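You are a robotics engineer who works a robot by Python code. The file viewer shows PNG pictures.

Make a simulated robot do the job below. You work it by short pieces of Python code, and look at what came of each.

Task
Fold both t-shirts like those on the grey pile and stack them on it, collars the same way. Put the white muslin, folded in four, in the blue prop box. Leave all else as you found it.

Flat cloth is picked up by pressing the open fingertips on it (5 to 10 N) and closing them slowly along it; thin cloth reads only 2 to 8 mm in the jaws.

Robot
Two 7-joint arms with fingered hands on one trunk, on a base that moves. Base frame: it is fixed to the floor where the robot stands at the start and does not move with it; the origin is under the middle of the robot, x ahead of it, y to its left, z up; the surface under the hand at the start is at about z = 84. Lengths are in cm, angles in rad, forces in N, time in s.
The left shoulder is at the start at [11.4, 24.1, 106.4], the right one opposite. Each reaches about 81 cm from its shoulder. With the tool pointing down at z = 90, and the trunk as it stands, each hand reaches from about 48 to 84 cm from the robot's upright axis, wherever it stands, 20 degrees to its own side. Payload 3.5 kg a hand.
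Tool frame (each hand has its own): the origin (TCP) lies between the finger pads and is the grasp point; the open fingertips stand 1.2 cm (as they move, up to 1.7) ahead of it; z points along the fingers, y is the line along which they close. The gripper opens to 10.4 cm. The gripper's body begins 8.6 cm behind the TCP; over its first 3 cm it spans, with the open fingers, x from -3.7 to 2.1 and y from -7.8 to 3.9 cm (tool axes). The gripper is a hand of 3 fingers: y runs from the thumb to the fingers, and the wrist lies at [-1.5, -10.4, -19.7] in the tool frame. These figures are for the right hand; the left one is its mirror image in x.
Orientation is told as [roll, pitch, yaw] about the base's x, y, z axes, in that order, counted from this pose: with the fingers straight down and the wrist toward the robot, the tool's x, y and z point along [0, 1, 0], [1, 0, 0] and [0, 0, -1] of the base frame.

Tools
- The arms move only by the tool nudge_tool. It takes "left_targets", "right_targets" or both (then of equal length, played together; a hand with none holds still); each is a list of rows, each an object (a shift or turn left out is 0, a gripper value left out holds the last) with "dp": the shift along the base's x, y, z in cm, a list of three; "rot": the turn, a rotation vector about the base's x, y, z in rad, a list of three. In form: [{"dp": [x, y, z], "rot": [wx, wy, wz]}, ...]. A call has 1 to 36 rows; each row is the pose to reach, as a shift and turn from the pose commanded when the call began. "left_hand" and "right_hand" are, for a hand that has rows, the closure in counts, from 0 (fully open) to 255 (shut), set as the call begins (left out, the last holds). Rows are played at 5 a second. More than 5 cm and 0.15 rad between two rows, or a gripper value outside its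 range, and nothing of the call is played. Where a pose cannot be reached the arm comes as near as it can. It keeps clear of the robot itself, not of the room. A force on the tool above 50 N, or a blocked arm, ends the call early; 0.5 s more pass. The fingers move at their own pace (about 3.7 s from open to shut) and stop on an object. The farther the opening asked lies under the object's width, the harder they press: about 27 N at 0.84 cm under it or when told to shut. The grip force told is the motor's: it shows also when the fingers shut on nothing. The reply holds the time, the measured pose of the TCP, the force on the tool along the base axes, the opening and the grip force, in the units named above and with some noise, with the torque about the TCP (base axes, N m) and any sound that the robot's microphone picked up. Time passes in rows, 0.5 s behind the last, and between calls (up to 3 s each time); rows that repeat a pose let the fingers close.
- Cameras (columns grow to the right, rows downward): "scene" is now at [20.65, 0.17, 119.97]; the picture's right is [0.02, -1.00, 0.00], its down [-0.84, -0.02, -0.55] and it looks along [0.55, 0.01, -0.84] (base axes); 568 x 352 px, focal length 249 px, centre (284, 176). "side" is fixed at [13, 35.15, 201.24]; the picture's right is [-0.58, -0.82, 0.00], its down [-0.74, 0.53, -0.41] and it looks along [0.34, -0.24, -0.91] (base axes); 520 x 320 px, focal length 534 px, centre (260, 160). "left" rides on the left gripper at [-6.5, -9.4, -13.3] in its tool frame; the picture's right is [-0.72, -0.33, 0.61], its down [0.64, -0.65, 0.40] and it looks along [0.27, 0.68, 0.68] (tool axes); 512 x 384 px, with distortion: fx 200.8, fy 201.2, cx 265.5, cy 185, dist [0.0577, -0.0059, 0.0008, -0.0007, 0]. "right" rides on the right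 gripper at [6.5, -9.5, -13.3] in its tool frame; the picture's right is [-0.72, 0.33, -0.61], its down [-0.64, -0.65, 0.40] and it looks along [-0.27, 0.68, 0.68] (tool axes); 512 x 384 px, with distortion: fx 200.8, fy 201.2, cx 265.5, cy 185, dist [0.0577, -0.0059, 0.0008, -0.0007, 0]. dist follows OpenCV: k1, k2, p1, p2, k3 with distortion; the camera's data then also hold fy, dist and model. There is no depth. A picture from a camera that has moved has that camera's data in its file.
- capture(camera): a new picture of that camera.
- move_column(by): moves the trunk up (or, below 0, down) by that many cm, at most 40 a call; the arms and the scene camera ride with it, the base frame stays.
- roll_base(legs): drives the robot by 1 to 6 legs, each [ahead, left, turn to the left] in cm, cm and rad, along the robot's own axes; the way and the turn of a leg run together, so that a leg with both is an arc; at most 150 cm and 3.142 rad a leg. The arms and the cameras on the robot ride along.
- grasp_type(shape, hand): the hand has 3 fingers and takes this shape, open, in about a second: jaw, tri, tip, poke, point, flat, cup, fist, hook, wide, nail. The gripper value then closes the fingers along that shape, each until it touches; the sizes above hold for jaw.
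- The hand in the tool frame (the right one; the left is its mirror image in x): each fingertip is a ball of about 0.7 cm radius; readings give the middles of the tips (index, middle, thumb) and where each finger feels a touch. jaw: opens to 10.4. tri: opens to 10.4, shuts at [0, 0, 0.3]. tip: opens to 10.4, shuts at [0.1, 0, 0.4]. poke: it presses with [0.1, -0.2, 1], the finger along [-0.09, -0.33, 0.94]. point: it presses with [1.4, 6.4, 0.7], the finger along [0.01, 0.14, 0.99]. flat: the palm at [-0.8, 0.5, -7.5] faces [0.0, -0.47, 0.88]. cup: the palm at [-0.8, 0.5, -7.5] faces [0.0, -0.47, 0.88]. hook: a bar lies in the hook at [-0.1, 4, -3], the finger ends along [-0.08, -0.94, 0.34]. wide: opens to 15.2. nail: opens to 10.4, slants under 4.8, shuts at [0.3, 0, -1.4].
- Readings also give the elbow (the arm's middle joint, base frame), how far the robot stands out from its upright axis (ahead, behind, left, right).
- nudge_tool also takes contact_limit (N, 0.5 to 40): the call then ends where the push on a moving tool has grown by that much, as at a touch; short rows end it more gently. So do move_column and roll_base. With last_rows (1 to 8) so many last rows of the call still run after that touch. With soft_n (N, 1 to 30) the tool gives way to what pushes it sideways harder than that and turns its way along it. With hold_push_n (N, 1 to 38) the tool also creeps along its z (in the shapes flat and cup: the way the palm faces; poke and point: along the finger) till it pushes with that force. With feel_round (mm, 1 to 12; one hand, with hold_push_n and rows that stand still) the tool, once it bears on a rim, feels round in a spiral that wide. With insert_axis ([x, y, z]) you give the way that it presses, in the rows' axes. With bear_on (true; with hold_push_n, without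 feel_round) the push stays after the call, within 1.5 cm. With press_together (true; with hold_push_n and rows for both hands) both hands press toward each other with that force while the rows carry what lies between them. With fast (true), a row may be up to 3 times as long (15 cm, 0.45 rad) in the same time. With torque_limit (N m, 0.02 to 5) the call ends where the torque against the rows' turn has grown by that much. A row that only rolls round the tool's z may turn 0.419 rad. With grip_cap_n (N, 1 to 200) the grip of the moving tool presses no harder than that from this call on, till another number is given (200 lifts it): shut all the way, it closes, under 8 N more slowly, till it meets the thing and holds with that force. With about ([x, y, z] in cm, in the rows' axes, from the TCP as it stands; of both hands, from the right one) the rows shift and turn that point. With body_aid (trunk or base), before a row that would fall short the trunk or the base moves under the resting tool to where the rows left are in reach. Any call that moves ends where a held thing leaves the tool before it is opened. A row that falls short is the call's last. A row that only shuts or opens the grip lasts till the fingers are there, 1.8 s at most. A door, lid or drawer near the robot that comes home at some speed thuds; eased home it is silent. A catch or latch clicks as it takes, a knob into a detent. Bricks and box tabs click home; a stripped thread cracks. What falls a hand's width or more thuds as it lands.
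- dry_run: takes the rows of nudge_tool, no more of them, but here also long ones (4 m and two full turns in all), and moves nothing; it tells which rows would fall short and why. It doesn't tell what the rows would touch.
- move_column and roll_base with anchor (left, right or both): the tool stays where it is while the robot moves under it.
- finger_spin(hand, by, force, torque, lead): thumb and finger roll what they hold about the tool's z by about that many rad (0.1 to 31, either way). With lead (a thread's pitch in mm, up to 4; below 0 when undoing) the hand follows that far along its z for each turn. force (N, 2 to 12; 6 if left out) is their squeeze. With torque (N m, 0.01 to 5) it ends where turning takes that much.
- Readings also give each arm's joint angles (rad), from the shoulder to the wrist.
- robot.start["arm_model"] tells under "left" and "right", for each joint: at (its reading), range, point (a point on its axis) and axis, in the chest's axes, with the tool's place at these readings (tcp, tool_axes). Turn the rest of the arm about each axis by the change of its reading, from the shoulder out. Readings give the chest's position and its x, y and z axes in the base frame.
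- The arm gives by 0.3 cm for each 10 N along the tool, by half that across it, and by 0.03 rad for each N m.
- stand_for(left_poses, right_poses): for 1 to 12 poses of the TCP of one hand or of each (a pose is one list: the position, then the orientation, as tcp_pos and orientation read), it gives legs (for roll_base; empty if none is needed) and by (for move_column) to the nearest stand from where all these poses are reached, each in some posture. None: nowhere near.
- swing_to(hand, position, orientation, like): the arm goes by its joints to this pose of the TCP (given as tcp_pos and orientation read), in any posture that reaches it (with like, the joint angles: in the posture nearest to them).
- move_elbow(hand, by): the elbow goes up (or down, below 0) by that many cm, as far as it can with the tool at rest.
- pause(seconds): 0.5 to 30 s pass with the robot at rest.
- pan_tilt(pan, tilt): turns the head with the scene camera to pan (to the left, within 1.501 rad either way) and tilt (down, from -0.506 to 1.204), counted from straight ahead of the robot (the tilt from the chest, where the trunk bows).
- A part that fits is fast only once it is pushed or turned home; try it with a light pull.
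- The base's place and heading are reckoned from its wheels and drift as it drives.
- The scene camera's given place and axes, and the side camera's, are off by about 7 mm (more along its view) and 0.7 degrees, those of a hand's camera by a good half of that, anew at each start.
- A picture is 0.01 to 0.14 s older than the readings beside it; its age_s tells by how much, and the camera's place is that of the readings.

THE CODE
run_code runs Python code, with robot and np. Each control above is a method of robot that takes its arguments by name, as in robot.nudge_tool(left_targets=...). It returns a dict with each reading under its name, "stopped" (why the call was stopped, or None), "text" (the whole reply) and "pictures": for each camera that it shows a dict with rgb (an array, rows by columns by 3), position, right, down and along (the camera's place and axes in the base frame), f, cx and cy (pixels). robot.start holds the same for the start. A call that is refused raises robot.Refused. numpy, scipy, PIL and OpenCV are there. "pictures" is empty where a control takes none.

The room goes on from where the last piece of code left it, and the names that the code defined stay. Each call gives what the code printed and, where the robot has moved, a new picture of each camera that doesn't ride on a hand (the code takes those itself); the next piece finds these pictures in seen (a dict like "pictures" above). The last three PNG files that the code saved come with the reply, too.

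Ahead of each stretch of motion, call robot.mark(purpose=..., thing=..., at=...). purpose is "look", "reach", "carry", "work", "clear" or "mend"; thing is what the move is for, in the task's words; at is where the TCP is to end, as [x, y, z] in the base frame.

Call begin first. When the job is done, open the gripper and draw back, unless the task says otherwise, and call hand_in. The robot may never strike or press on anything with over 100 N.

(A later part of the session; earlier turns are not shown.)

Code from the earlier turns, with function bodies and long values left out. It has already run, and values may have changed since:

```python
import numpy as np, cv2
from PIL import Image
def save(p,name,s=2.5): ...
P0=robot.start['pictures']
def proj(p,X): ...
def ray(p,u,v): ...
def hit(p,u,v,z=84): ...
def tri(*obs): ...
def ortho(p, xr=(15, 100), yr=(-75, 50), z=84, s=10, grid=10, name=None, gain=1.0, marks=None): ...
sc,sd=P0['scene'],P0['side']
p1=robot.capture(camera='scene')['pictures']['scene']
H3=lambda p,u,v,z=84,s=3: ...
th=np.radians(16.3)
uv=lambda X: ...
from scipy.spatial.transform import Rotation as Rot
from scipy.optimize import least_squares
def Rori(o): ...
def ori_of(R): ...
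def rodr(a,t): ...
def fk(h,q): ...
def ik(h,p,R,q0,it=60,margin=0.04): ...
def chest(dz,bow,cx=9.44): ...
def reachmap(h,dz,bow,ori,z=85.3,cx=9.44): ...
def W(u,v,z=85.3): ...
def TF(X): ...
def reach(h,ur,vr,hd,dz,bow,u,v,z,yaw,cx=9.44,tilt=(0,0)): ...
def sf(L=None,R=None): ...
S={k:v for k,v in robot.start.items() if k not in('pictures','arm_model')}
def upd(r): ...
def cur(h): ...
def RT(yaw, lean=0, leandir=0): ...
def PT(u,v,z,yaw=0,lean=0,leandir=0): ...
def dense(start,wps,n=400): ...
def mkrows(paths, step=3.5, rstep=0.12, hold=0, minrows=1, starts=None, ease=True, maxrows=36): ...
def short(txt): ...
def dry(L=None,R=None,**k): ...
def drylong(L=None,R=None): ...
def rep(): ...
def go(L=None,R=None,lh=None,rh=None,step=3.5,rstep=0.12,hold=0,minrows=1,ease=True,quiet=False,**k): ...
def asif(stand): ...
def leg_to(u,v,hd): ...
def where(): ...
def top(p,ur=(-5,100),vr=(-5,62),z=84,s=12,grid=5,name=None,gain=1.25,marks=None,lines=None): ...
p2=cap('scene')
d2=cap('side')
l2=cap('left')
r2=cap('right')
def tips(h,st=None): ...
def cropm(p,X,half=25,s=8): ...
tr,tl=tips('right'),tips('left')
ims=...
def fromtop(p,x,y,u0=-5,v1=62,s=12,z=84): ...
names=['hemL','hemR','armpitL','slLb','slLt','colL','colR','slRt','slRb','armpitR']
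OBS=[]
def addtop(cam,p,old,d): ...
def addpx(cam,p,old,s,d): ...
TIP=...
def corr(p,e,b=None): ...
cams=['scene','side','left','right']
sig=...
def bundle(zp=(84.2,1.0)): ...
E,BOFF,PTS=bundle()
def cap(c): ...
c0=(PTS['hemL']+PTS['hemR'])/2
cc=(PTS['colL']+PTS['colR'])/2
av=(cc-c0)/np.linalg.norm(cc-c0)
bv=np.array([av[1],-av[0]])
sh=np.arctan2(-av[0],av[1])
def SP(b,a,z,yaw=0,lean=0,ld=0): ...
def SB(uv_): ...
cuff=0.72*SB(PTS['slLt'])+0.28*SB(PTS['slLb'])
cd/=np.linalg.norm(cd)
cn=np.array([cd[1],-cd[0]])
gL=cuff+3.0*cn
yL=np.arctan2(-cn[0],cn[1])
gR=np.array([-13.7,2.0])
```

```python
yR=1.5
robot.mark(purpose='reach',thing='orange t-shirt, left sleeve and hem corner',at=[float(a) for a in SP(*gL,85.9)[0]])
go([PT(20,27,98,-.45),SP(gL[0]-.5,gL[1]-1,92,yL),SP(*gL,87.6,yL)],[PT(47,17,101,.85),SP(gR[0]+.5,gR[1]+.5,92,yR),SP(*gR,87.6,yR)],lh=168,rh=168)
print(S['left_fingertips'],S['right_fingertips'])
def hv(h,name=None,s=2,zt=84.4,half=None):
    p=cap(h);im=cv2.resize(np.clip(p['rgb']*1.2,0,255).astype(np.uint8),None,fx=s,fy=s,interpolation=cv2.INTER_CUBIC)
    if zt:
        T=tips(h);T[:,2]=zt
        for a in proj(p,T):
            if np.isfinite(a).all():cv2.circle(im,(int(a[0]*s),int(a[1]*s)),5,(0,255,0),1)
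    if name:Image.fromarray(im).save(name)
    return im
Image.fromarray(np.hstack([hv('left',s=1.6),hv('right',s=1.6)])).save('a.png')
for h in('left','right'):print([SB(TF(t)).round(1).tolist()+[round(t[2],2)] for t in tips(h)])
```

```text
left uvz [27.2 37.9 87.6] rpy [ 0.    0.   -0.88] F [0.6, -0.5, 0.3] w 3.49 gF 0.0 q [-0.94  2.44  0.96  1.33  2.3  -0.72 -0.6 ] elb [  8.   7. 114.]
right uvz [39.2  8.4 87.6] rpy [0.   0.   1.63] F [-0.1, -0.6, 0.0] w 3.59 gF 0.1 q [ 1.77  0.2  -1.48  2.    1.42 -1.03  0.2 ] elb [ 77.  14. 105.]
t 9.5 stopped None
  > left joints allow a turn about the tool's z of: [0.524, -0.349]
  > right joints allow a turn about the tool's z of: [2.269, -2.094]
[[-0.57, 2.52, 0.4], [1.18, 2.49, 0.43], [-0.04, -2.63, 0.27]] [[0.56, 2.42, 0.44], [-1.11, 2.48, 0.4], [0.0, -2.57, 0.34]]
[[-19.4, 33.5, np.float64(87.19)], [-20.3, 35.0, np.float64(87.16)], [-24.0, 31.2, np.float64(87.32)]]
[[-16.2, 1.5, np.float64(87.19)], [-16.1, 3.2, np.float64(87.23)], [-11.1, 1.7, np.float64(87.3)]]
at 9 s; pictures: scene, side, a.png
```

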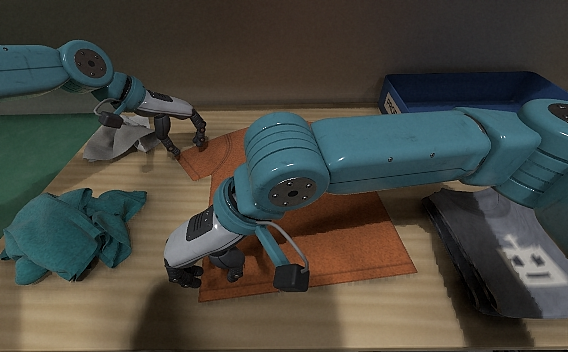

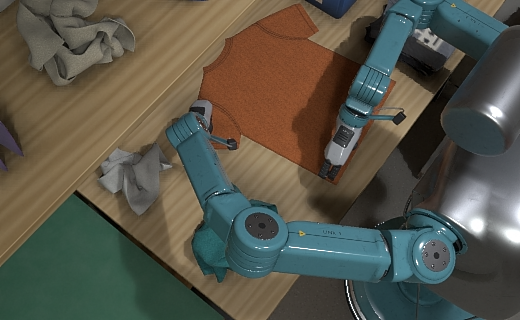

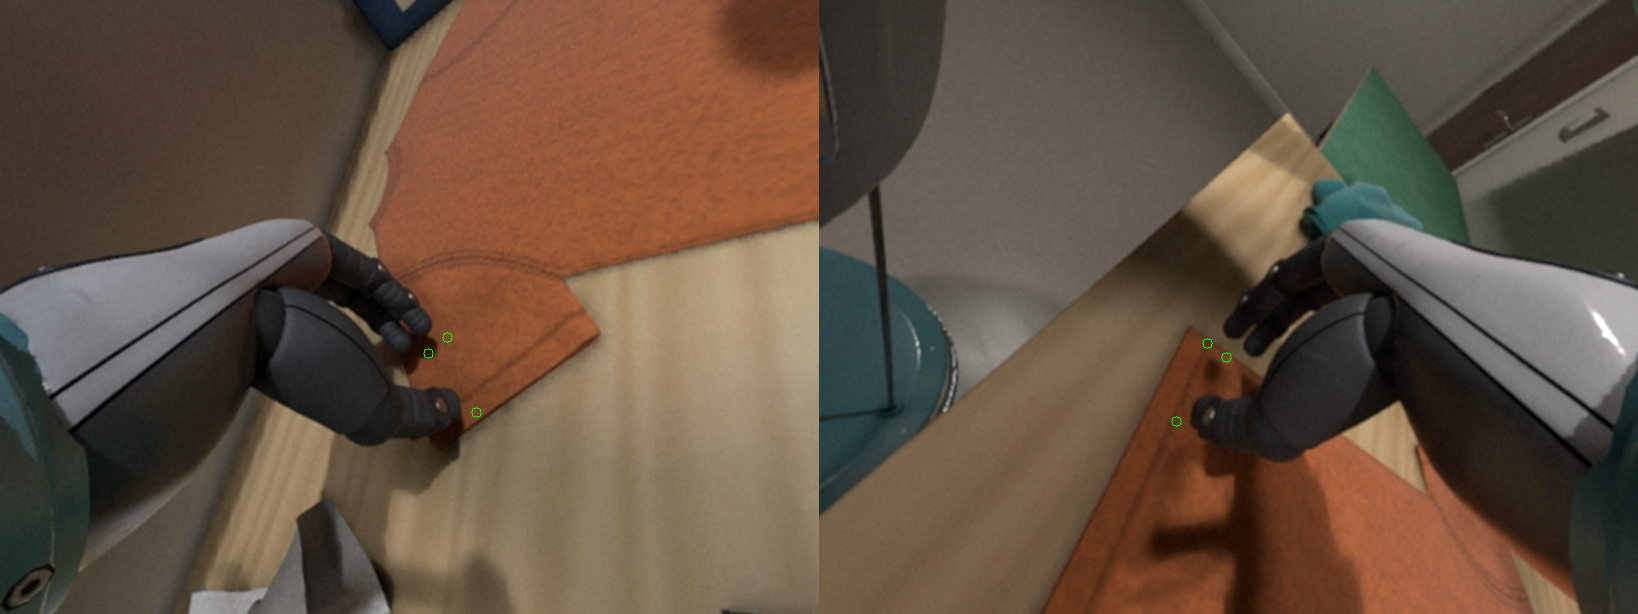

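```python
drylong([SP(*gL,85.4,yL),SP(-9,gL[1],96,yL),SP(2,gL[1],87,yL),SP(2,gL[1],87,yL,.4,np.pi/2)],
        [SP(*gR,85.4,yR),SP(-9,2,90,yR),SP(-4,2,87,yR),SP(-4,2,87,yR,.4,np.pi/2)])
Z={'dp':[0,0,0],'rot':[0,0,0]}
rows=[{'dp':[0,0,-z],'rot':[0,0,0]} for z in (0.6,1.0,1.2,1.2,1.2,1.2,1.2,1.2)]
upd(robot.nudge_tool(left_targets=rows,right_targets=rows,hold_push_n=7));rep()
for h in('left','right'):print([SB(TF(t)).round(1).tolist()+[round(float(t[2]),2)] for t in tips(h)])
```

```text
left hand would fall short: row 2, 3, 4 (row 2: joint 1, 2 at its end (1 is at the shoulder); short by 4.9 cm and 0.0 rad; another posture of the arm reaches the last pose; with body_aid the robot looks for a place from which the rows are in reach)
left uvz [27.3 37.9 85.3] rpy [ 0.01 -0.   -0.88] F [-0.8, 1.0, 6.9] w 3.53 gF 0.1 q [-0.98  2.44  0.96  1.33  2.29 -0.67 -0.61] elb [  8.   7. 113.]
right uvz [39.1  8.5 85.3] rpy [-0.    0.    1.63] F [0.3, -0.8, 8.8] w 3.46 gF 0.1 q [ 1.73  0.2  -1.52  2.    1.37 -1.01  0.2 ] elb [ 77.  14. 103.]
t 11.6 stopped None
  > left_mean force: [-0.5, 0.7, 5.34]
  > right_mean force: [0.32, -0.58, 6.05]
  > left joints allow a turn about the tool's z of: [0.524, -0.349]
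  > right joints allow a turn about the tool's z of: [2.269, -2.094]
[[-19.4, 33.4, 84.98], [-20.3, 34.9, 84.93], [-23.9, 31.2, 85.05]]
[[-16.3, 1.5, 84.91], [-16.2, 3.2, 84.94], [-11.2, 1.7, 84.99]]
at 12 s; pictures: scene, side
```

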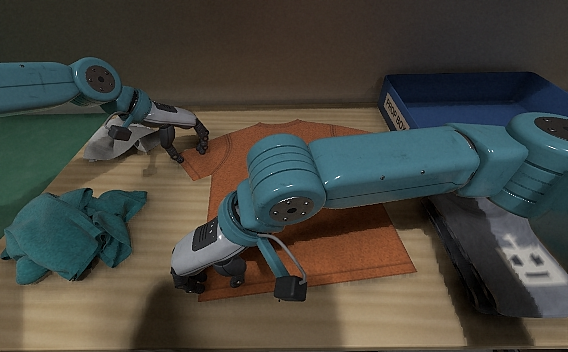

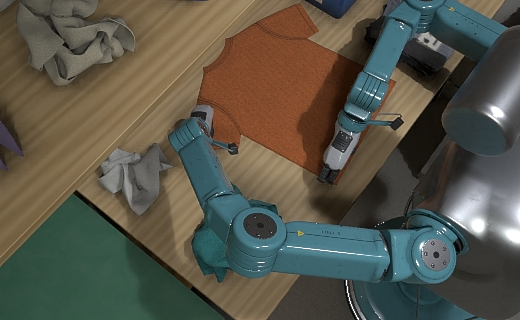

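```python
def chestnow(): return np.array(S['chest position']),np.array(S['chest axes']).T
def fkw(h,q):
    c,Rc=chestnow();x,R,pts,_=fk(h,q);return c+Rc@x,Rc@R,pts@Rc.T+c
def ikw(h,pose,q0,**k):
    c,Rc=chestnow();return ik(h,Rc.T@(pose[0]-c),Rc.T@pose[1],q0,**k)
ql=np.array(S['left_joint angles']);print(TF(fkw('left',ql)[0]))
r=robot.dry_run(left_targets=[{'dp':[0,0,3]}]);print(r.keys())
def jpath(h,qa,qb,n=11):
    for t in np.linspace(0,1,n):
        x,R,pts=fkw(h,qa+(qb-qa)*t);print('   ',TF(x).round(0),'z-axis',R[:,2].round(2),'elb',TF(pts[3]).round(0),'wr',TF(pts[5]).round(0))
qn,e=ikw('left',SP(*gL,94,yL),np.array([1.7,.7,-1.5,1.4,1.9,-.9,-.5]));print(qn.round(2),e)
qa,e=ikw('left',SP(*gL,94,yL),ql);print(qa.round(2),e);jpath('left',qa,qn)
qb=ql.copy()
for t in np.linspace(0,1,8):
    p=SP(*gL,94,yL)[0]*(1-t)+t*W(10,20,100);qb,e=ikw('left',(p,RT(-.88+.6*t)),qb)
print(qb.round(2),e);jpath('left',qb,qn)
```

```text
[27.26711896 37.924616   85.33735678]
dict_keys(['stopped', 'text', 'every row is in reach', 'left fingertips at the last pose, as now bent (base frame)', 'pictures'])
[ 1.95  0.77 -1.52  1.29  1.85 -1.12 -0.39] 0.007200208723909429
[-0.83  2.45  0.98  1.29  2.33 -0.85 -0.57] 0.046021007808039846
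    [27. 38. 94.] z-axis [ 0. -0. -1.] elb [  8.   6. 117.] wr [ 18.  32. 114.]
    [13. 37. 99.] z-axis [ 0.04  0.12 -0.99] elb [  4.   0. 119.] wr [  8.  28. 119.]
    [  1.  33. 102.] z-axis [ 0.06  0.15 -0.99] elb [  1.  -6. 120.] wr [ -2.  22. 121.]
    [ -7.  28. 101.] z-axis [ 0.08  0.09 -0.99] elb [ -2. -11. 117.] wr [-10.  16. 120.]
    [-10.  24.  96.] z-axis [ 0.11 -0.02 -0.99] elb [ -4. -14. 113.] wr [-14.  12. 115.]
    [-9. 24. 91.] z-axis [ 0.14 -0.16 -0.98] elb [ -4. -14. 108.] wr [-15.  12. 109.]
    [-3. 26. 87.] z-axis [ 0.15 -0.28 -0.95] elb [ -4. -11. 103.] wr [-13.  15. 104.]
    [ 5. 30. 85.] z-axis [ 0.11 -0.35 -0.93] elb [ -2.  -7. 101.] wr [ -7.  21. 102.]
    [13. 34. 86.] z-axis [ 0.05 -0.34 -0.94] elb [  0.  -2. 101.] wr [  1.  26. 103.]
    [21. 36. 90.] z-axis [ 0.   -0.22 -0.98] elb [  3.   4. 104.] wr [  9.  31. 108.]
    [27. 38. 94.] z-axis [ 0.  0. -1.] elb [  7.   7. 109.] wr [ 18.  32. 114.]
[ 0.19  1.63  0.5   2.01  1.68 -1.29  0.21] 0.01952235558063177
    [ 10.  20. 100.] z-axis [-0. -0. -1.] elb [ -4. -14. 109.] wr [  6.  10. 120.]
    [ 9. 21. 98.] z-axis [ 0.03 -0.1  -0.99] elb [ -4. -14. 107.] wr [  3.  11. 117.]
    [ 9. 22. 96.] z-axis [ 0.05 -0.19 -0.98] elb [ -4. -13. 104.] wr [  1.  13. 115.]
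    [10. 24. 94.] z-axis [ 0.06 -0.27 -0.96] elb [ -4. -11. 102.] wr [  0.  15. 112.]
    [12. 26. 93.] z-axis [ 0.06 -0.32 -0.94] elb [ -3.  -9. 101.] wr [  1.  17. 110.]
    [15. 28. 92.] z-axis [ 0.05 -0.36 -0.93] elb [ -2.  -6. 100.] wr [  3.  20. 108.]
    [19. 30. 91.] z-axis [ 0.03 -0.36 -0.93] elb [ -0.  -3. 100.] wr [  5.  24. 108.]
    [22. 32. 91.] z-axis [ 0.   -0.32 -0.95] elb [  1.   0. 101.] wr [  8.  27. 108.]
    [25. 34. 91.] z-axis [-0.01 -0.25 -0.97] elb [  3.   3. 103.] wr [ 12.  29. 109.]
    [26. 36. 92.] z-axis [-0.02 -0.14 -0.99] elb [  5.   6. 106.] wr [ 15.  31. 111.]
    [27. 38. 94.] z-axis [ 0.  0. -1.] elb [  7.   7. 109.] wr [ 18.  32. 114.]
at 12 s; pictures: scene, side
```

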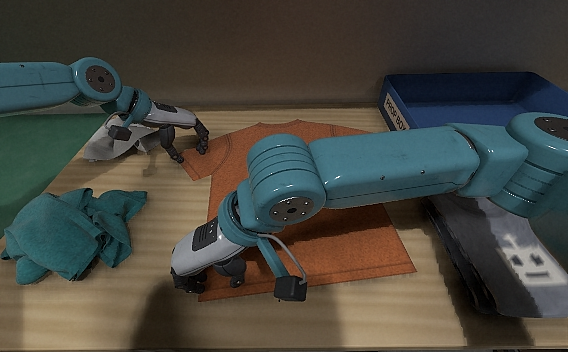

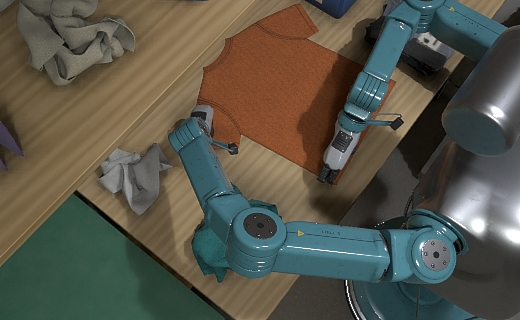

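```python
robot.mark(purpose='mend',thing='left arm posture before the orange t-shirt fold',at=[float(a) for a in W(24,27,102)])
go([SP(gL[0]-.3,gL[1]-.5,90,yL),PT(20,28,99,-.6),PT(11,16,103,-.3)])
ql=np.array(S['left_joint angles'])
for tgt in [PT(24,27,103,-.6)]:
    qn,e=ikw('left',tgt,np.array([1.5,.7,-1.0,1.8,1.7,-1.4,0.]));print(qn.round(2),e);jpath('left',ql,qn)
```

```text
left uvz [ 11.   15.9 102.6] rpy [-0.01  0.   -0.3 ] F [0.5, -0.1, 0.0] w 3.63 gF 0.1 q [ 0.28  1.52  0.63  2.1   1.7  -1.52  0.26] elb [ -4. -14. 106.]
right uvz [39.1  8.5 85.3] rpy [0.   0.   1.63] F [-0.3, -0.5, 6.4] w 2.81 gF 0.8 q [ 1.72  0.2  -1.52  2.    1.36 -1.    0.2 ] elb [ 77.  14. 103.]
t 14.6 stopped None
  > left joints allow a turn about the tool's z of: [2.967, -2.967]
[ 1.75  1.   -0.89  1.83  1.54 -1.54  0.2 ] 0.011877404182246412
    [ 11.  16. 103.] z-axis [-0.   -0.01 -1.  ] elb [ -4. -14. 107.] wr [  6.   6. 122.]
    [ 11.  17. 102.] z-axis [ 0.01 -0.06 -1.  ] elb [ -4. -14. 105.] wr [  5.   7. 121.]
    [ 11.  18. 101.] z-axis [ 0.03 -0.1  -0.99] elb [ -4. -13. 104.] wr [  5.   8. 120.]
    [ 12.  19. 101.] z-axis [ 0.04 -0.14 -0.99] elb [ -4. -11. 103.] wr [  4.   9. 120.]
    [ 13.  20. 100.] z-axis [ 0.04 -0.17 -0.99] elb [ -3. -10. 102.] wr [  5.  11. 119.]
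    [ 15.  21. 100.] z-axis [ 0.04 -0.18 -0.98] elb [ -3.  -8. 101.] wr [  6.  12. 119.]
    [ 17.  23. 100.] z-axis [ 0.03 -0.18 -0.98] elb [ -2.  -6. 101.] wr [  7.  14. 119.]
    [ 19.  24. 101.] z-axis [ 0.02 -0.16 -0.99] elb [ -1.  -4. 102.] wr [  9.  16. 119.]
    [ 20.  25. 101.] z-axis [ 0.01 -0.13 -0.99] elb [ -0.  -1. 103.] wr [ 12.  17. 120.]
    [ 22.  26. 102.] z-axis [ 0.   -0.07 -1.  ] elb [  1.   0. 105.] wr [ 14.  18. 121.]
    [ 24.  27. 103.] z-axis [ 0.  0. -1.] elb [  2.   2. 107.] wr [ 17.  19. 123.]
at 15 s; pictures: scene, side
```

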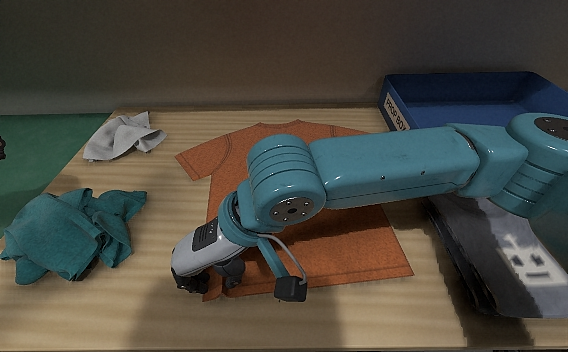

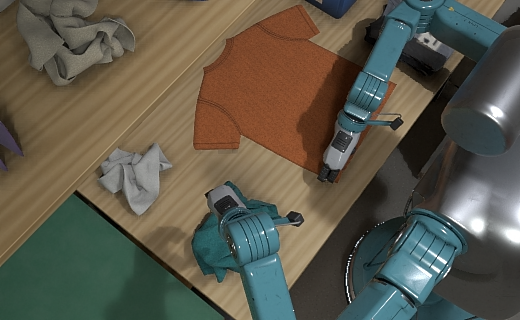

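```python
def swing(h,pose,like=None):
    k={'like':[float(a) for a in like]} if like is not None else {}
    upd(robot.swing_to(hand=h,position=[float(a) for a in pose[0]],orientation=[float(a) for a in ori_of(pose[1])],**k));rep()
tgt=PT(25,30,101,-.7)
qn,e=ikw('left',tgt,qn);print(qn.round(2),e)
swing('left',tgt,qn)
drylong([SP(*gL,85.4,yL),SP(-9,gL[1],96,yL),SP(2,gL[1],87,yL),SP(2,gL[1],87,yL,.4,np.pi/2)],
        [SP(*gR,85.4,yR),SP(-9,2,90,yR),SP(-4,2,87,yR),SP(-4,2,87,yR,.4,np.pi/2)])
hv('right','a.png',zt=None);top(cap('side'),ur=(15,80),name='b.png',lines=[[PTS[n] for n in ['hemL','armpitL','slLb','slLt','colL','colR','slRt','slRb','armpitR','hemR','hemL']]],z=84.3)
```

```text
[ 1.71  0.92 -0.91  1.7   1.54 -1.49  0.04] 0.00904206836463453
left uvz [ 25.1  30.  101. ] rpy [-0.  -0.  -0.7] F [-0.8, 0.4, -0.6] w 3.63 gF 0.0 q [ 1.7   0.92 -0.9   1.7   1.53 -1.5   0.04] elb [  3.   4. 106.]
right uvz [39.1  8.5 85.3] rpy [-0.    0.    1.63] F [-0.1, 0.1, 7.4] w 2.6 gF 0.1 q [ 1.73  0.2  -1.52  2.    1.36 -1.01  0.2 ] elb [ 77.  14. 103.]
t 17.8 stopped None
every row is in reach
at 18 s; pictures: scene, side, a.png, b.png
```

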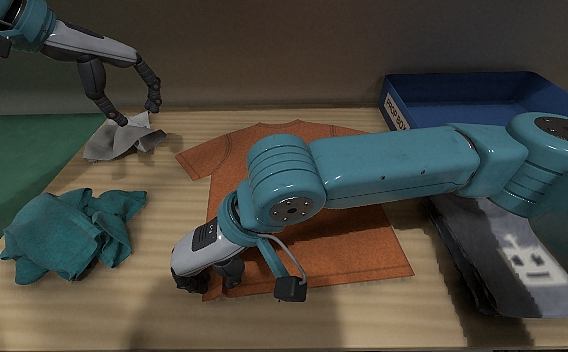

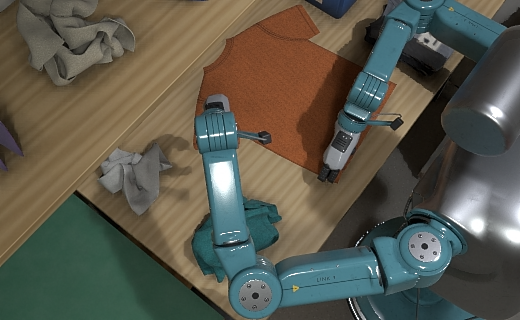

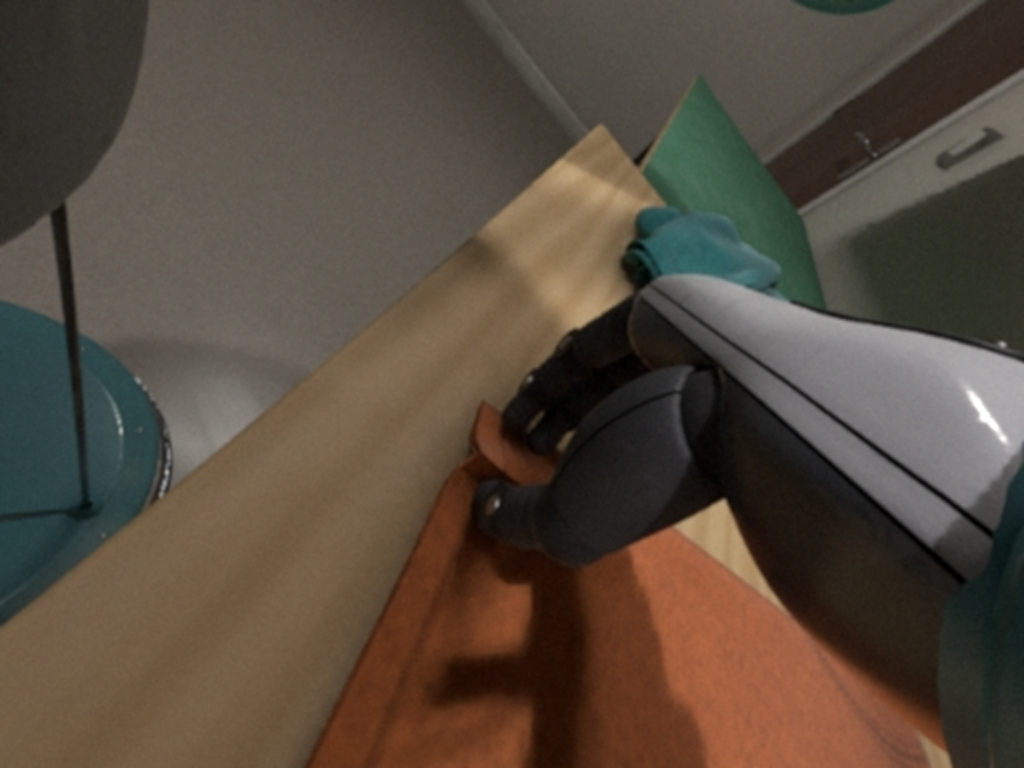

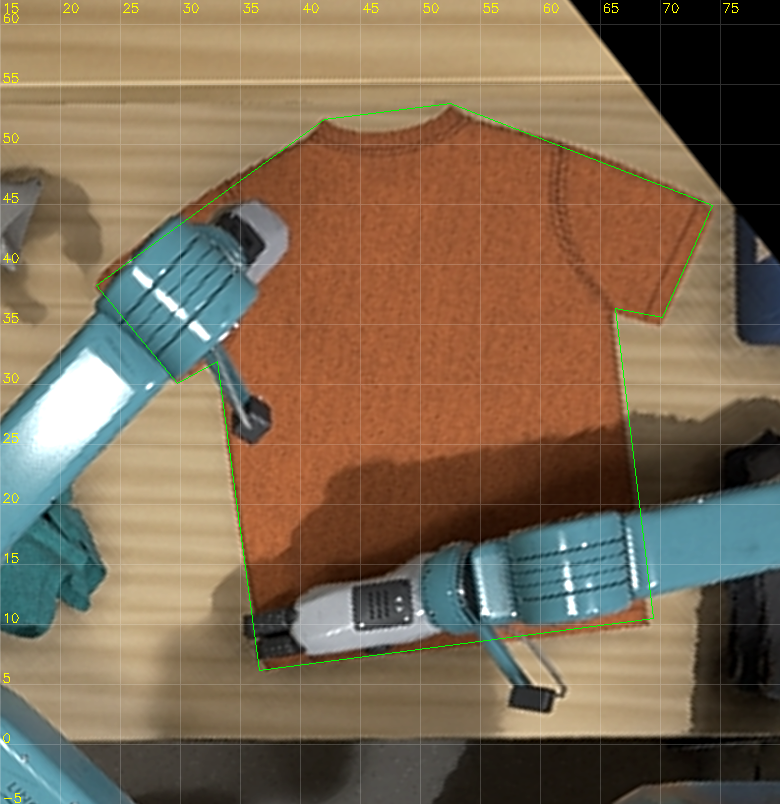

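```python
def cur(h):
    p=np.array(S[h+'_tcp_pos'],float);F=S[h+'_force']
    if F[2]>2.5:p[2]-=0.045*F[2]
    return p,Rori(S[h+'_orientation'])
def press(hs,F=7,d=0.6,n=6):
    rows=[{'dp':[0,0,-min(d,0.4*(i+1))],'rot':[0,0,0]} for i in range(n)]
    upd(robot.nudge_tool(**{h+'_targets':rows for h in hs},hold_push_n=F))
def shut(hs,F=7,still=None,n=10,**k):
    # still: {hand:+1 keeps the fingers in place, -1 the thumb}
    a={}
    for h in hs:
        w=S[h+'_gripper_width'];y=cur(h)[1][:,1]*np.array([1,1,0]);sg=(still or {}).get(h,0);D=max(w-0.4,0)/2
        a[h+'_targets']=[{'dp':[float(x) for x in y*sg*min(D,0.28*(i+1))],'rot':[0,0,0]} for i in range(n)];a[h+'_hand']=255
    upd(robot.nudge_tool(**a,hold_push_n=F,**k));rep()
def both(name='a.png',zt=None,s=1.6):Image.fromarray(np.hstack([hv('left',s=s,zt=zt),hv('right',s=s,zt=zt)])).save(name)
gL2=gL+np.array([-.1,-.3])
robot.mark(purpose='reach',thing='orange t-shirt, left sleeve and hem corner',at=[float(a) for a in SP(*gL2,85.3)[0]])
go([SP(gL2[0]-.3,gL2[1]-1,91,yL),SP(*gL2,86.2,yL)],quiet=True)
press(['left'],d=.4,n=5);rep()
shut(['left','right'],still={'left':1,'right':-1})
both()
```

```text
left uvz [27.2 37.6 85. ] rpy [ 0.   -0.   -0.87] F [-0.4, 0.5, 7.8] w 3.63 gF 0.1 q [ 1.45  0.72 -0.96  1.35  1.44 -1.23 -0.39] elb [ 8.  7. 99.]
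right uvz [39.1  8.5 85. ] rpy [-0.    0.    1.63] F [0.3, 0.9, 6.8] w 2.69 gF 0.4 q [ 1.73  0.2  -1.52  2.    1.36 -1.    0.2 ] elb [ 77.  14. 103.]
t 20.8 stopped None
  > left_mean force: [-0.37, 0.02, 4.74]
  > right_mean force: [0.38, 0.73, 6.48]
  > left joints allow a turn about the tool's z of: [0.873, -2.793]
left uvz [28.4 38.6 85.2] rpy [ 0.   -0.   -0.88] F [-0.3, -0.5, 6.1] w 0.0 gF 26.7 q [ 1.47  0.66 -0.96  1.29  1.43 -1.23 -0.41] elb [ 9.  8. 99.]
right uvz [40.3  8.6 84.9] rpy [ 0.   -0.    1.63] F [-1.3, 0.2, 7.5] w 0.4 gF 26.9 q [ 1.72  0.25 -1.52  2.03  1.37 -1.    0.18] elb [ 78.  14. 103.]
t 23.4 stopped None
  > left_mean force: [-0.6, -0.54, 7.33]
  > right_mean force: [0.11, 1.38, 7.85]
  > left joints allow a turn about the tool's z of: [0.698, -2.618]
  > right joints allow a turn about the tool's z of: [2.443, -2.269]
at 24 s; pictures: scene, side, a.png
```

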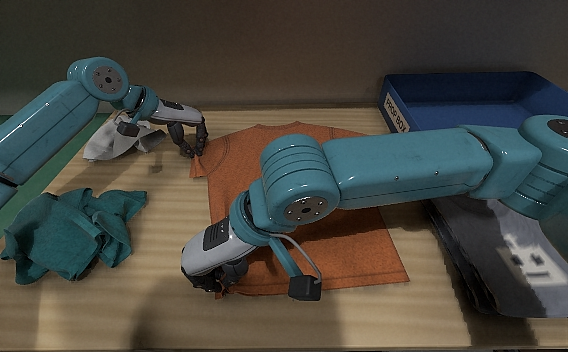

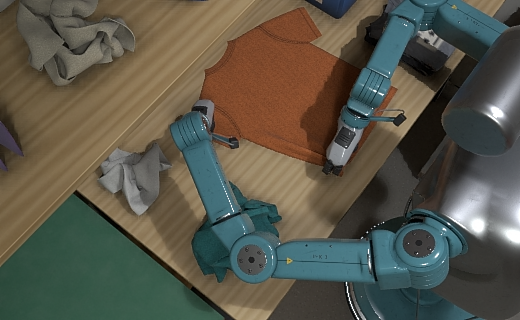

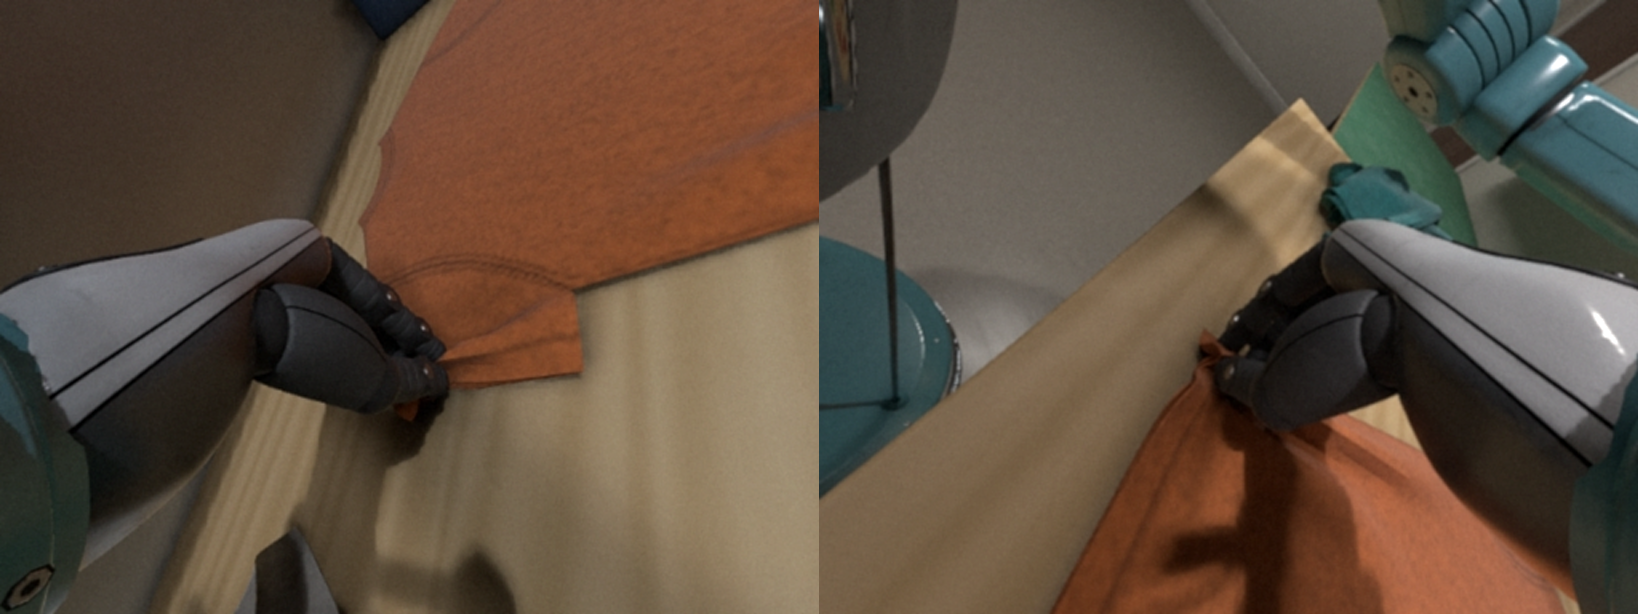

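```python
OUT=['hemL','armpitL','slLb','slLt','colL','colR','slRt','slRb','armpitR','hemR','hemL']
def views(ur=(15,80),vr=(-3,60),name='a.png',z=84.3,s=11,lines=None,marks=None,cams=('side','scene')):
    mk=[TF(cur(h)[0]) for h in('left','right')]+(marks or [])
    Image.fromarray(np.hstack([top(cap(c),ur=ur,vr=vr,z=z,s=s,lines=lines,marks=mk) for c in cams])).save(name)
views(lines=[[PTS[n] for n in OUT]])
print(S['left_fingertips'],S['right_fingertips'])
```

```text
[[-0.6, 0.25, 0.39], [0.99, 0.35, 0.46], [0.09, -1.0, 0.4]] [[0.68, 0.85, 0.31], [-1.09, 0.56, 0.32], [0.03, -0.33, 0.0]]
at 24 s; pictures: a.png
```

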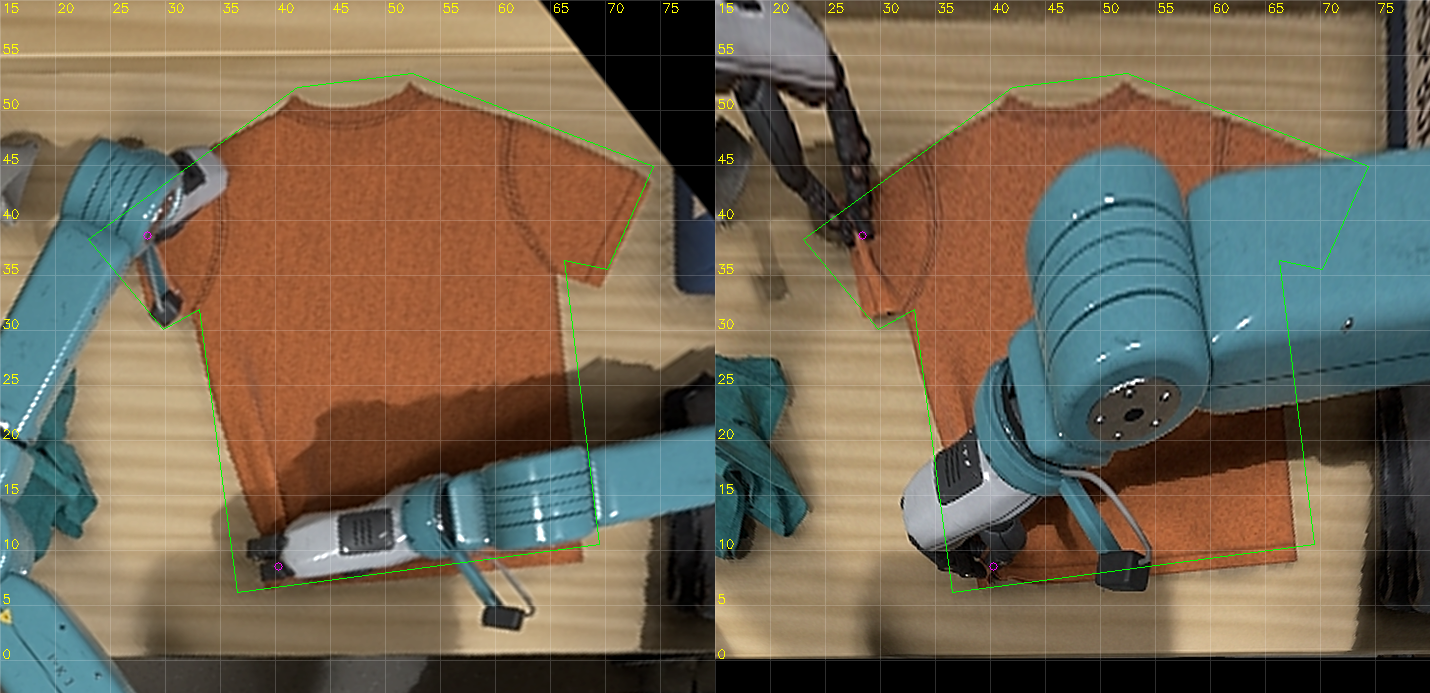

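```python
TPL={n:SB(a) for n,a in PTS.items()}
def refit(d,T=None):
    global c0,av,bv,sh
    T=T or TPL
    A=np.array([T[n] for n in d]);B=np.array(list(d.values()),float)
    a=A-A.mean(0);b=B-B.mean(0);sh=np.arctan2((a[:,0]*b[:,1]-a[:,1]*b[:,0]).sum(),(a*b).sum())
    bv=np.array([np.cos(sh),np.sin(sh)]);av=np.array([-np.sin(sh),np.cos(sh)]);c0=B.mean(0)-A.mean(0)[0]*bv-A.mean(0)[1]*av
    print('c0',c0.round(1),'sh',round(sh,3),'res',np.abs(c0+A[:,:1]*bv+A[:,1:]*av-B).max().round(2))
def SU(b,a): return c0+b*bv+a*av
def rect(b0,b1,a0,a1): return [SU(b0,a0),SU(b1,a0),SU(b1,a1),SU(b0,a1),SU(b0,a0)]
refit(dict(hemR=(67.8,9.0),colL=(41.5,51.5),colR=(52.2,52.5),armpitR=(65.5,35.1),slRb=(69.5,33.9)))
def yaw_of(h): return ori_of(cur(h)[1])[2]-th-sh
def arc(h,b1,hgt,z1,lean,ld,a1=None,n=8,yaw1=None):
    p=TF(cur(h)[0]);b0,a0=SB(p);y0=yaw_of(h);a1=a0 if a1 is None else a1;yaw1=y0 if yaw1 is None else yaw1;w=[]
    for t in np.arange(1,n+1)/n:
        s=(1-np.cos(np.pi*t))/2
        w.append(SP(b0+(b1-b0)*s,a0+(a1-a0)*s,p[2]+(z1-p[2])*t+hgt*np.sin(np.pi*t),y0+(yaw1-y0)*t,lean*t,ld))
    return w
print(SB(TF(cur('left')[0])),SB(TF(cur('right')[0])))
L=arc('left',1.2,7.5,87.0,.4,np.pi/2);R=arc('right',-6.2,2.0,87.0,.4,np.pi/2)
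robot.mark(purpose='work',thing='fold orange t-shirt, left side',at=[float(a) for a in L[-1][0]])
go(L,R,step=2.0)
views(lines=[rect(-9,9,0,44)]);both('b.png')
```

```text
c0 [51.3  7.4] sh 0.098 res 0.19
[-19.78258796  33.32611697] [-10.87747214   2.25573699]
left uvz [49.2 40.7 86.8] rpy [ 0.23  0.33 -0.84] F [-0.5, 0.7, 0.5] w 0.0 gF 26.9 q [ 1.83 -0.12 -1.4   0.62  1.27 -1.32 -0.2 ] elb [ 32.  13. 107.]
right uvz [45.   9.  86.9] rpy [ 0.01 -0.4   1.63] F [-2.0, 1.0, 0.3] w 0.11 gF 27.3 q [ 1.49  0.64 -1.4   2.24  1.44 -0.67 -0.12] elb [90.  9. 98.]
t 27.5 stopped None
  > left joints allow a turn about the tool's z of: [0.175, -1.222]
  > right joints allow a turn about the tool's z of: [2.443, -3.316]
at 28 s; pictures: scene, side, a.png, b.png
```

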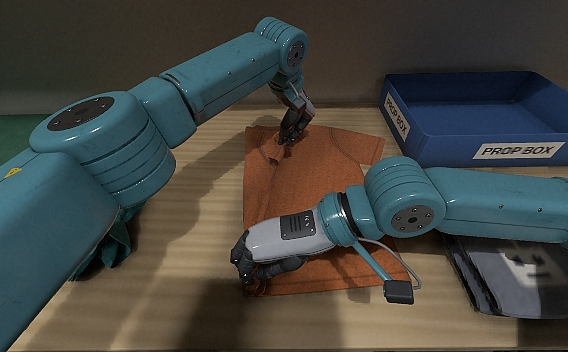

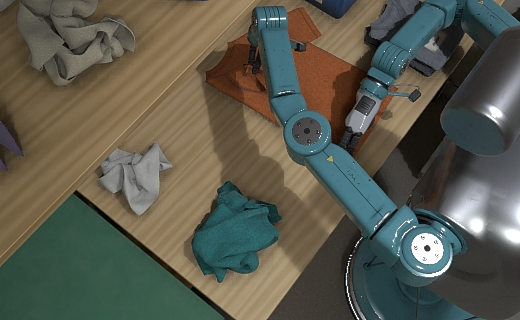

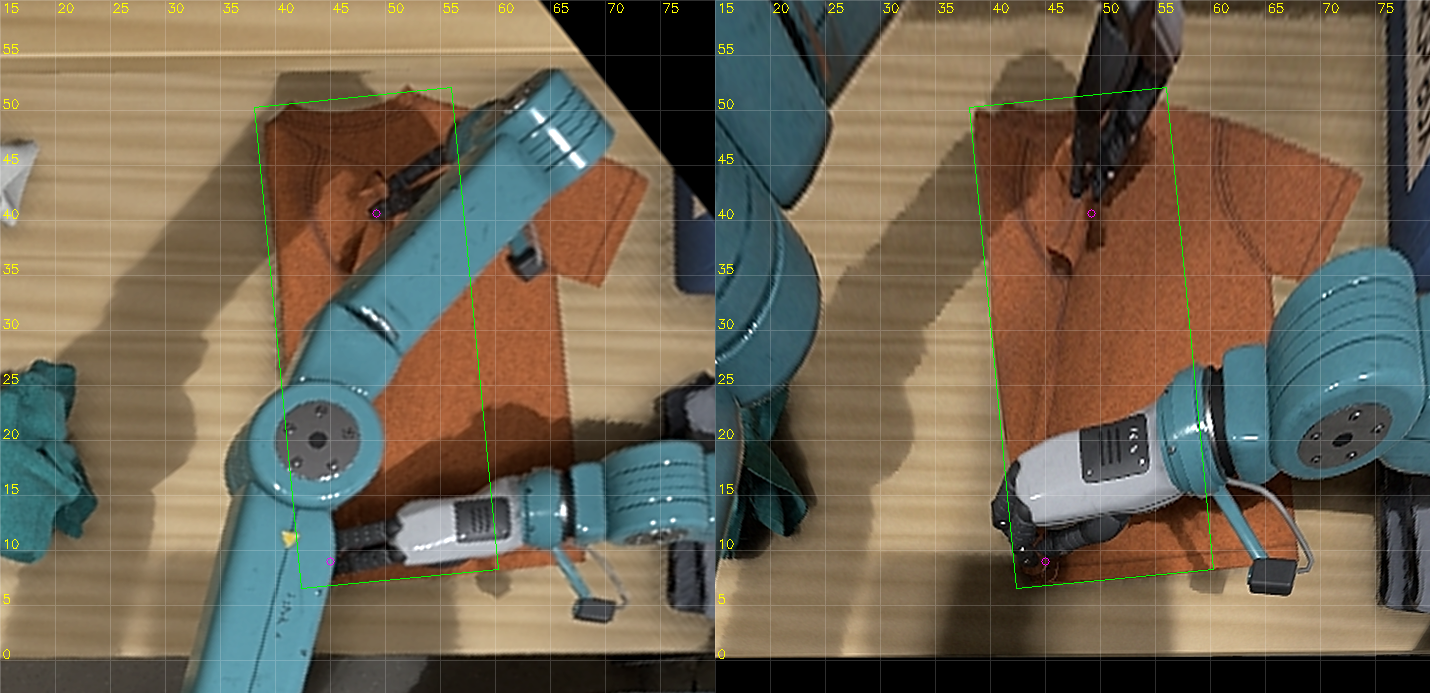

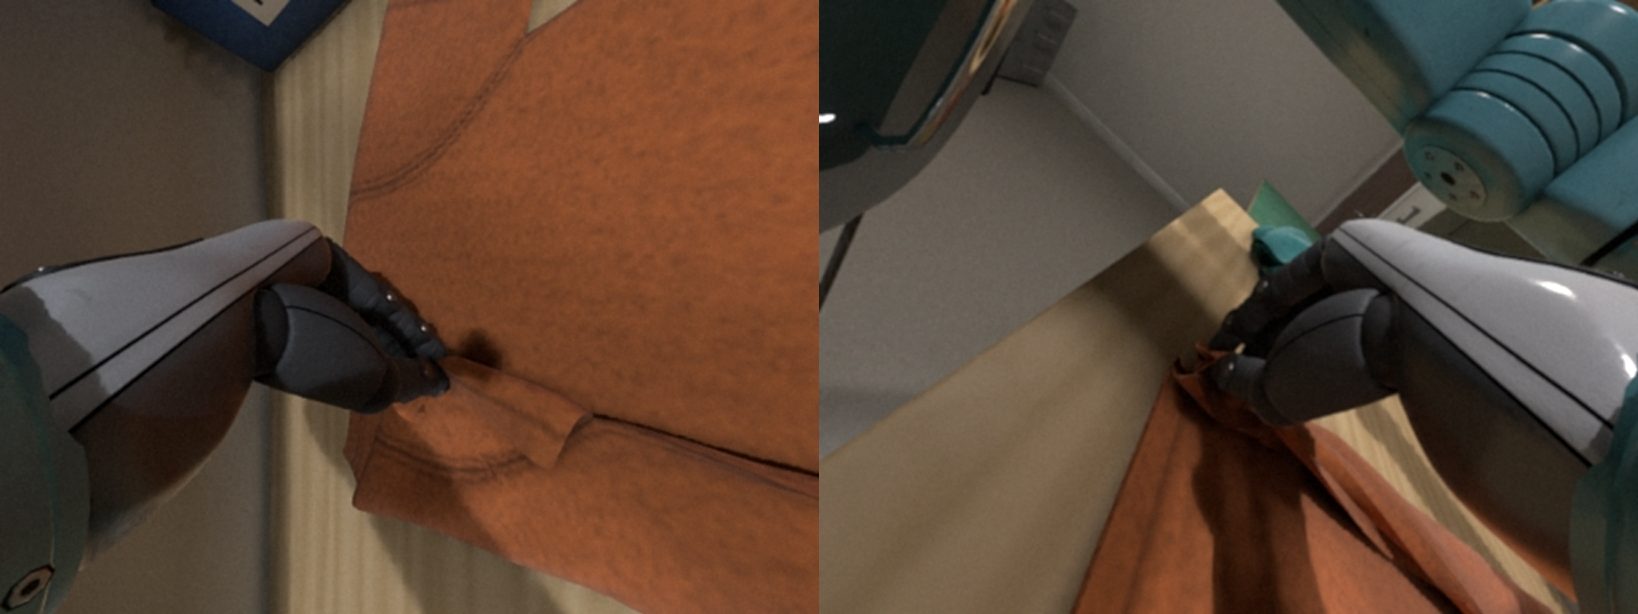

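```python
def bs(h): return SB(TF(cur(h)[0]))
bl,br=bs('left'),bs('right')
robot.mark(purpose='clear',thing='orange t-shirt',at=[float(a) for a in PT(50,26,97)[0]])
L=[SP(bl[0]+1.5,bl[1],86.9,yL,.3,np.pi/2),SP(bl[0]+4,bl[1]-.3,87.0,yL,.1,np.pi/2)]
R=[SP(br[0]+1.7,br[1],87.0,yR,.35,np.pi/2),SP(br[0]+4.5,br[1],87.0,yR,.2,np.pi/2)]
go(L,R,lh=190,rh=190,minrows=8,ease=False,quiet=True)
L=[SP(bl[0]+5,bl[1]-2,91,yL),PT(53,26,97,-1.05)]
R=[SP(br[0]+7,br[1]+1,91,1.35),PT(73,17,98,.75)]
go(L,R)
views(lines=[rect(-9,9,0,44)]);both('b.png')
```

```text
left uvz [53. 26. 97.] rpy [ 0.   -0.   -1.05] F [0.3, -0.6, -0.3] w 2.73 gF 0.2 q [ 1.88  0.35 -1.29  1.68  1.47 -1.23  0.29] elb [ 18.  13. 108.]
right uvz [72.9 17.  98.1] rpy [ 0.   -0.    0.75] F [-0.2, 0.5, -1.0] w 2.5 gF 0.0 q [ 1.94  1.3  -1.23  2.27  1.72 -1.26  0.28] elb [102.  -5. 108.]
t 32.5 stopped None
  > left joints allow a turn about the tool's z of: [1.571, -2.443]
  > right joints allow a turn about the tool's z of: [2.967, -3.316]
at 33 s; pictures: scene, side, a.png, b.png
```

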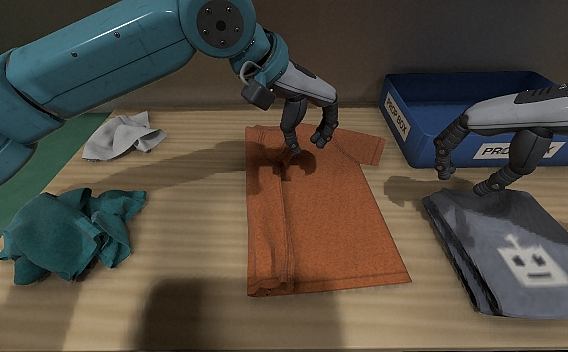

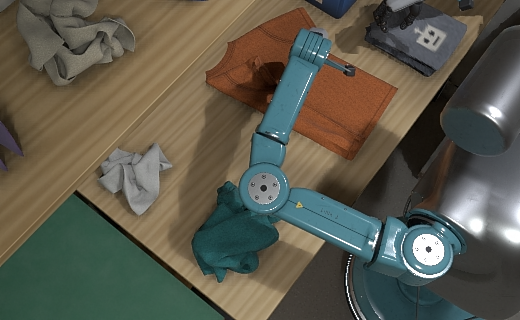

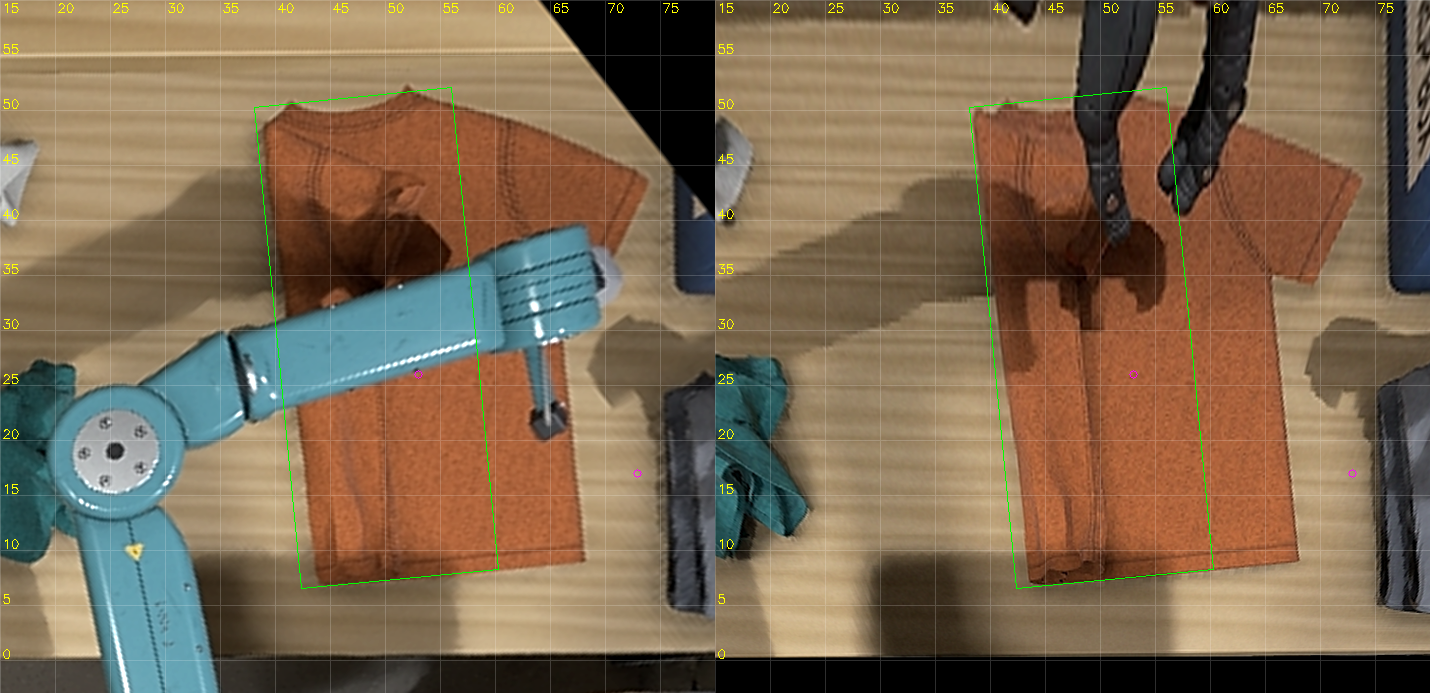

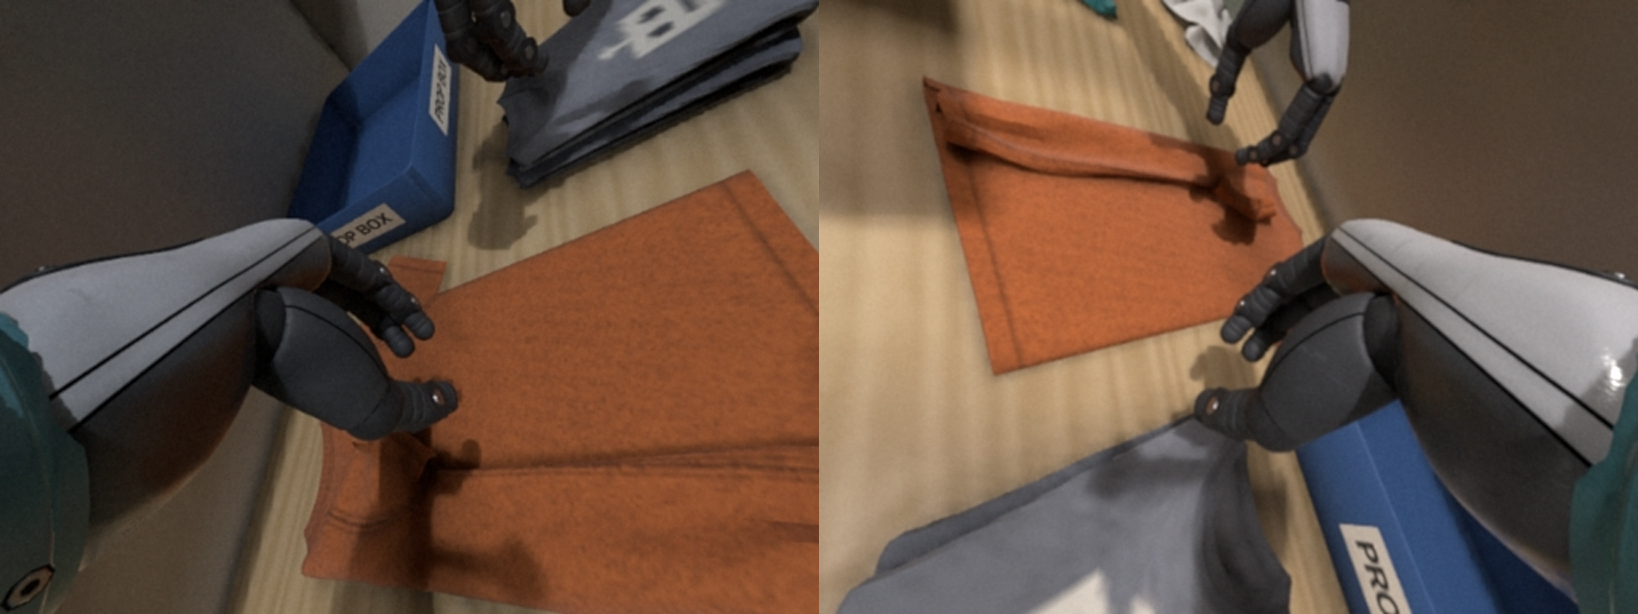

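```python
p2c=corr(p2,E['scene']);d2c=corr(d2,E['side'],BOFF);p1c=corr(p1,E['scene'],BOFF)
ims=[]
for z in (86.5,87.5,88.5):
    ims.append(np.hstack([top(p,ur=(68,102),vr=(-2,30),z=z,s=11,gain=1.6) for p in (p2c,d2c,p1c)]))
Image.fromarray(np.vstack(ims)).save('a.png')
```

```text
at 33 s; pictures: a.png
```

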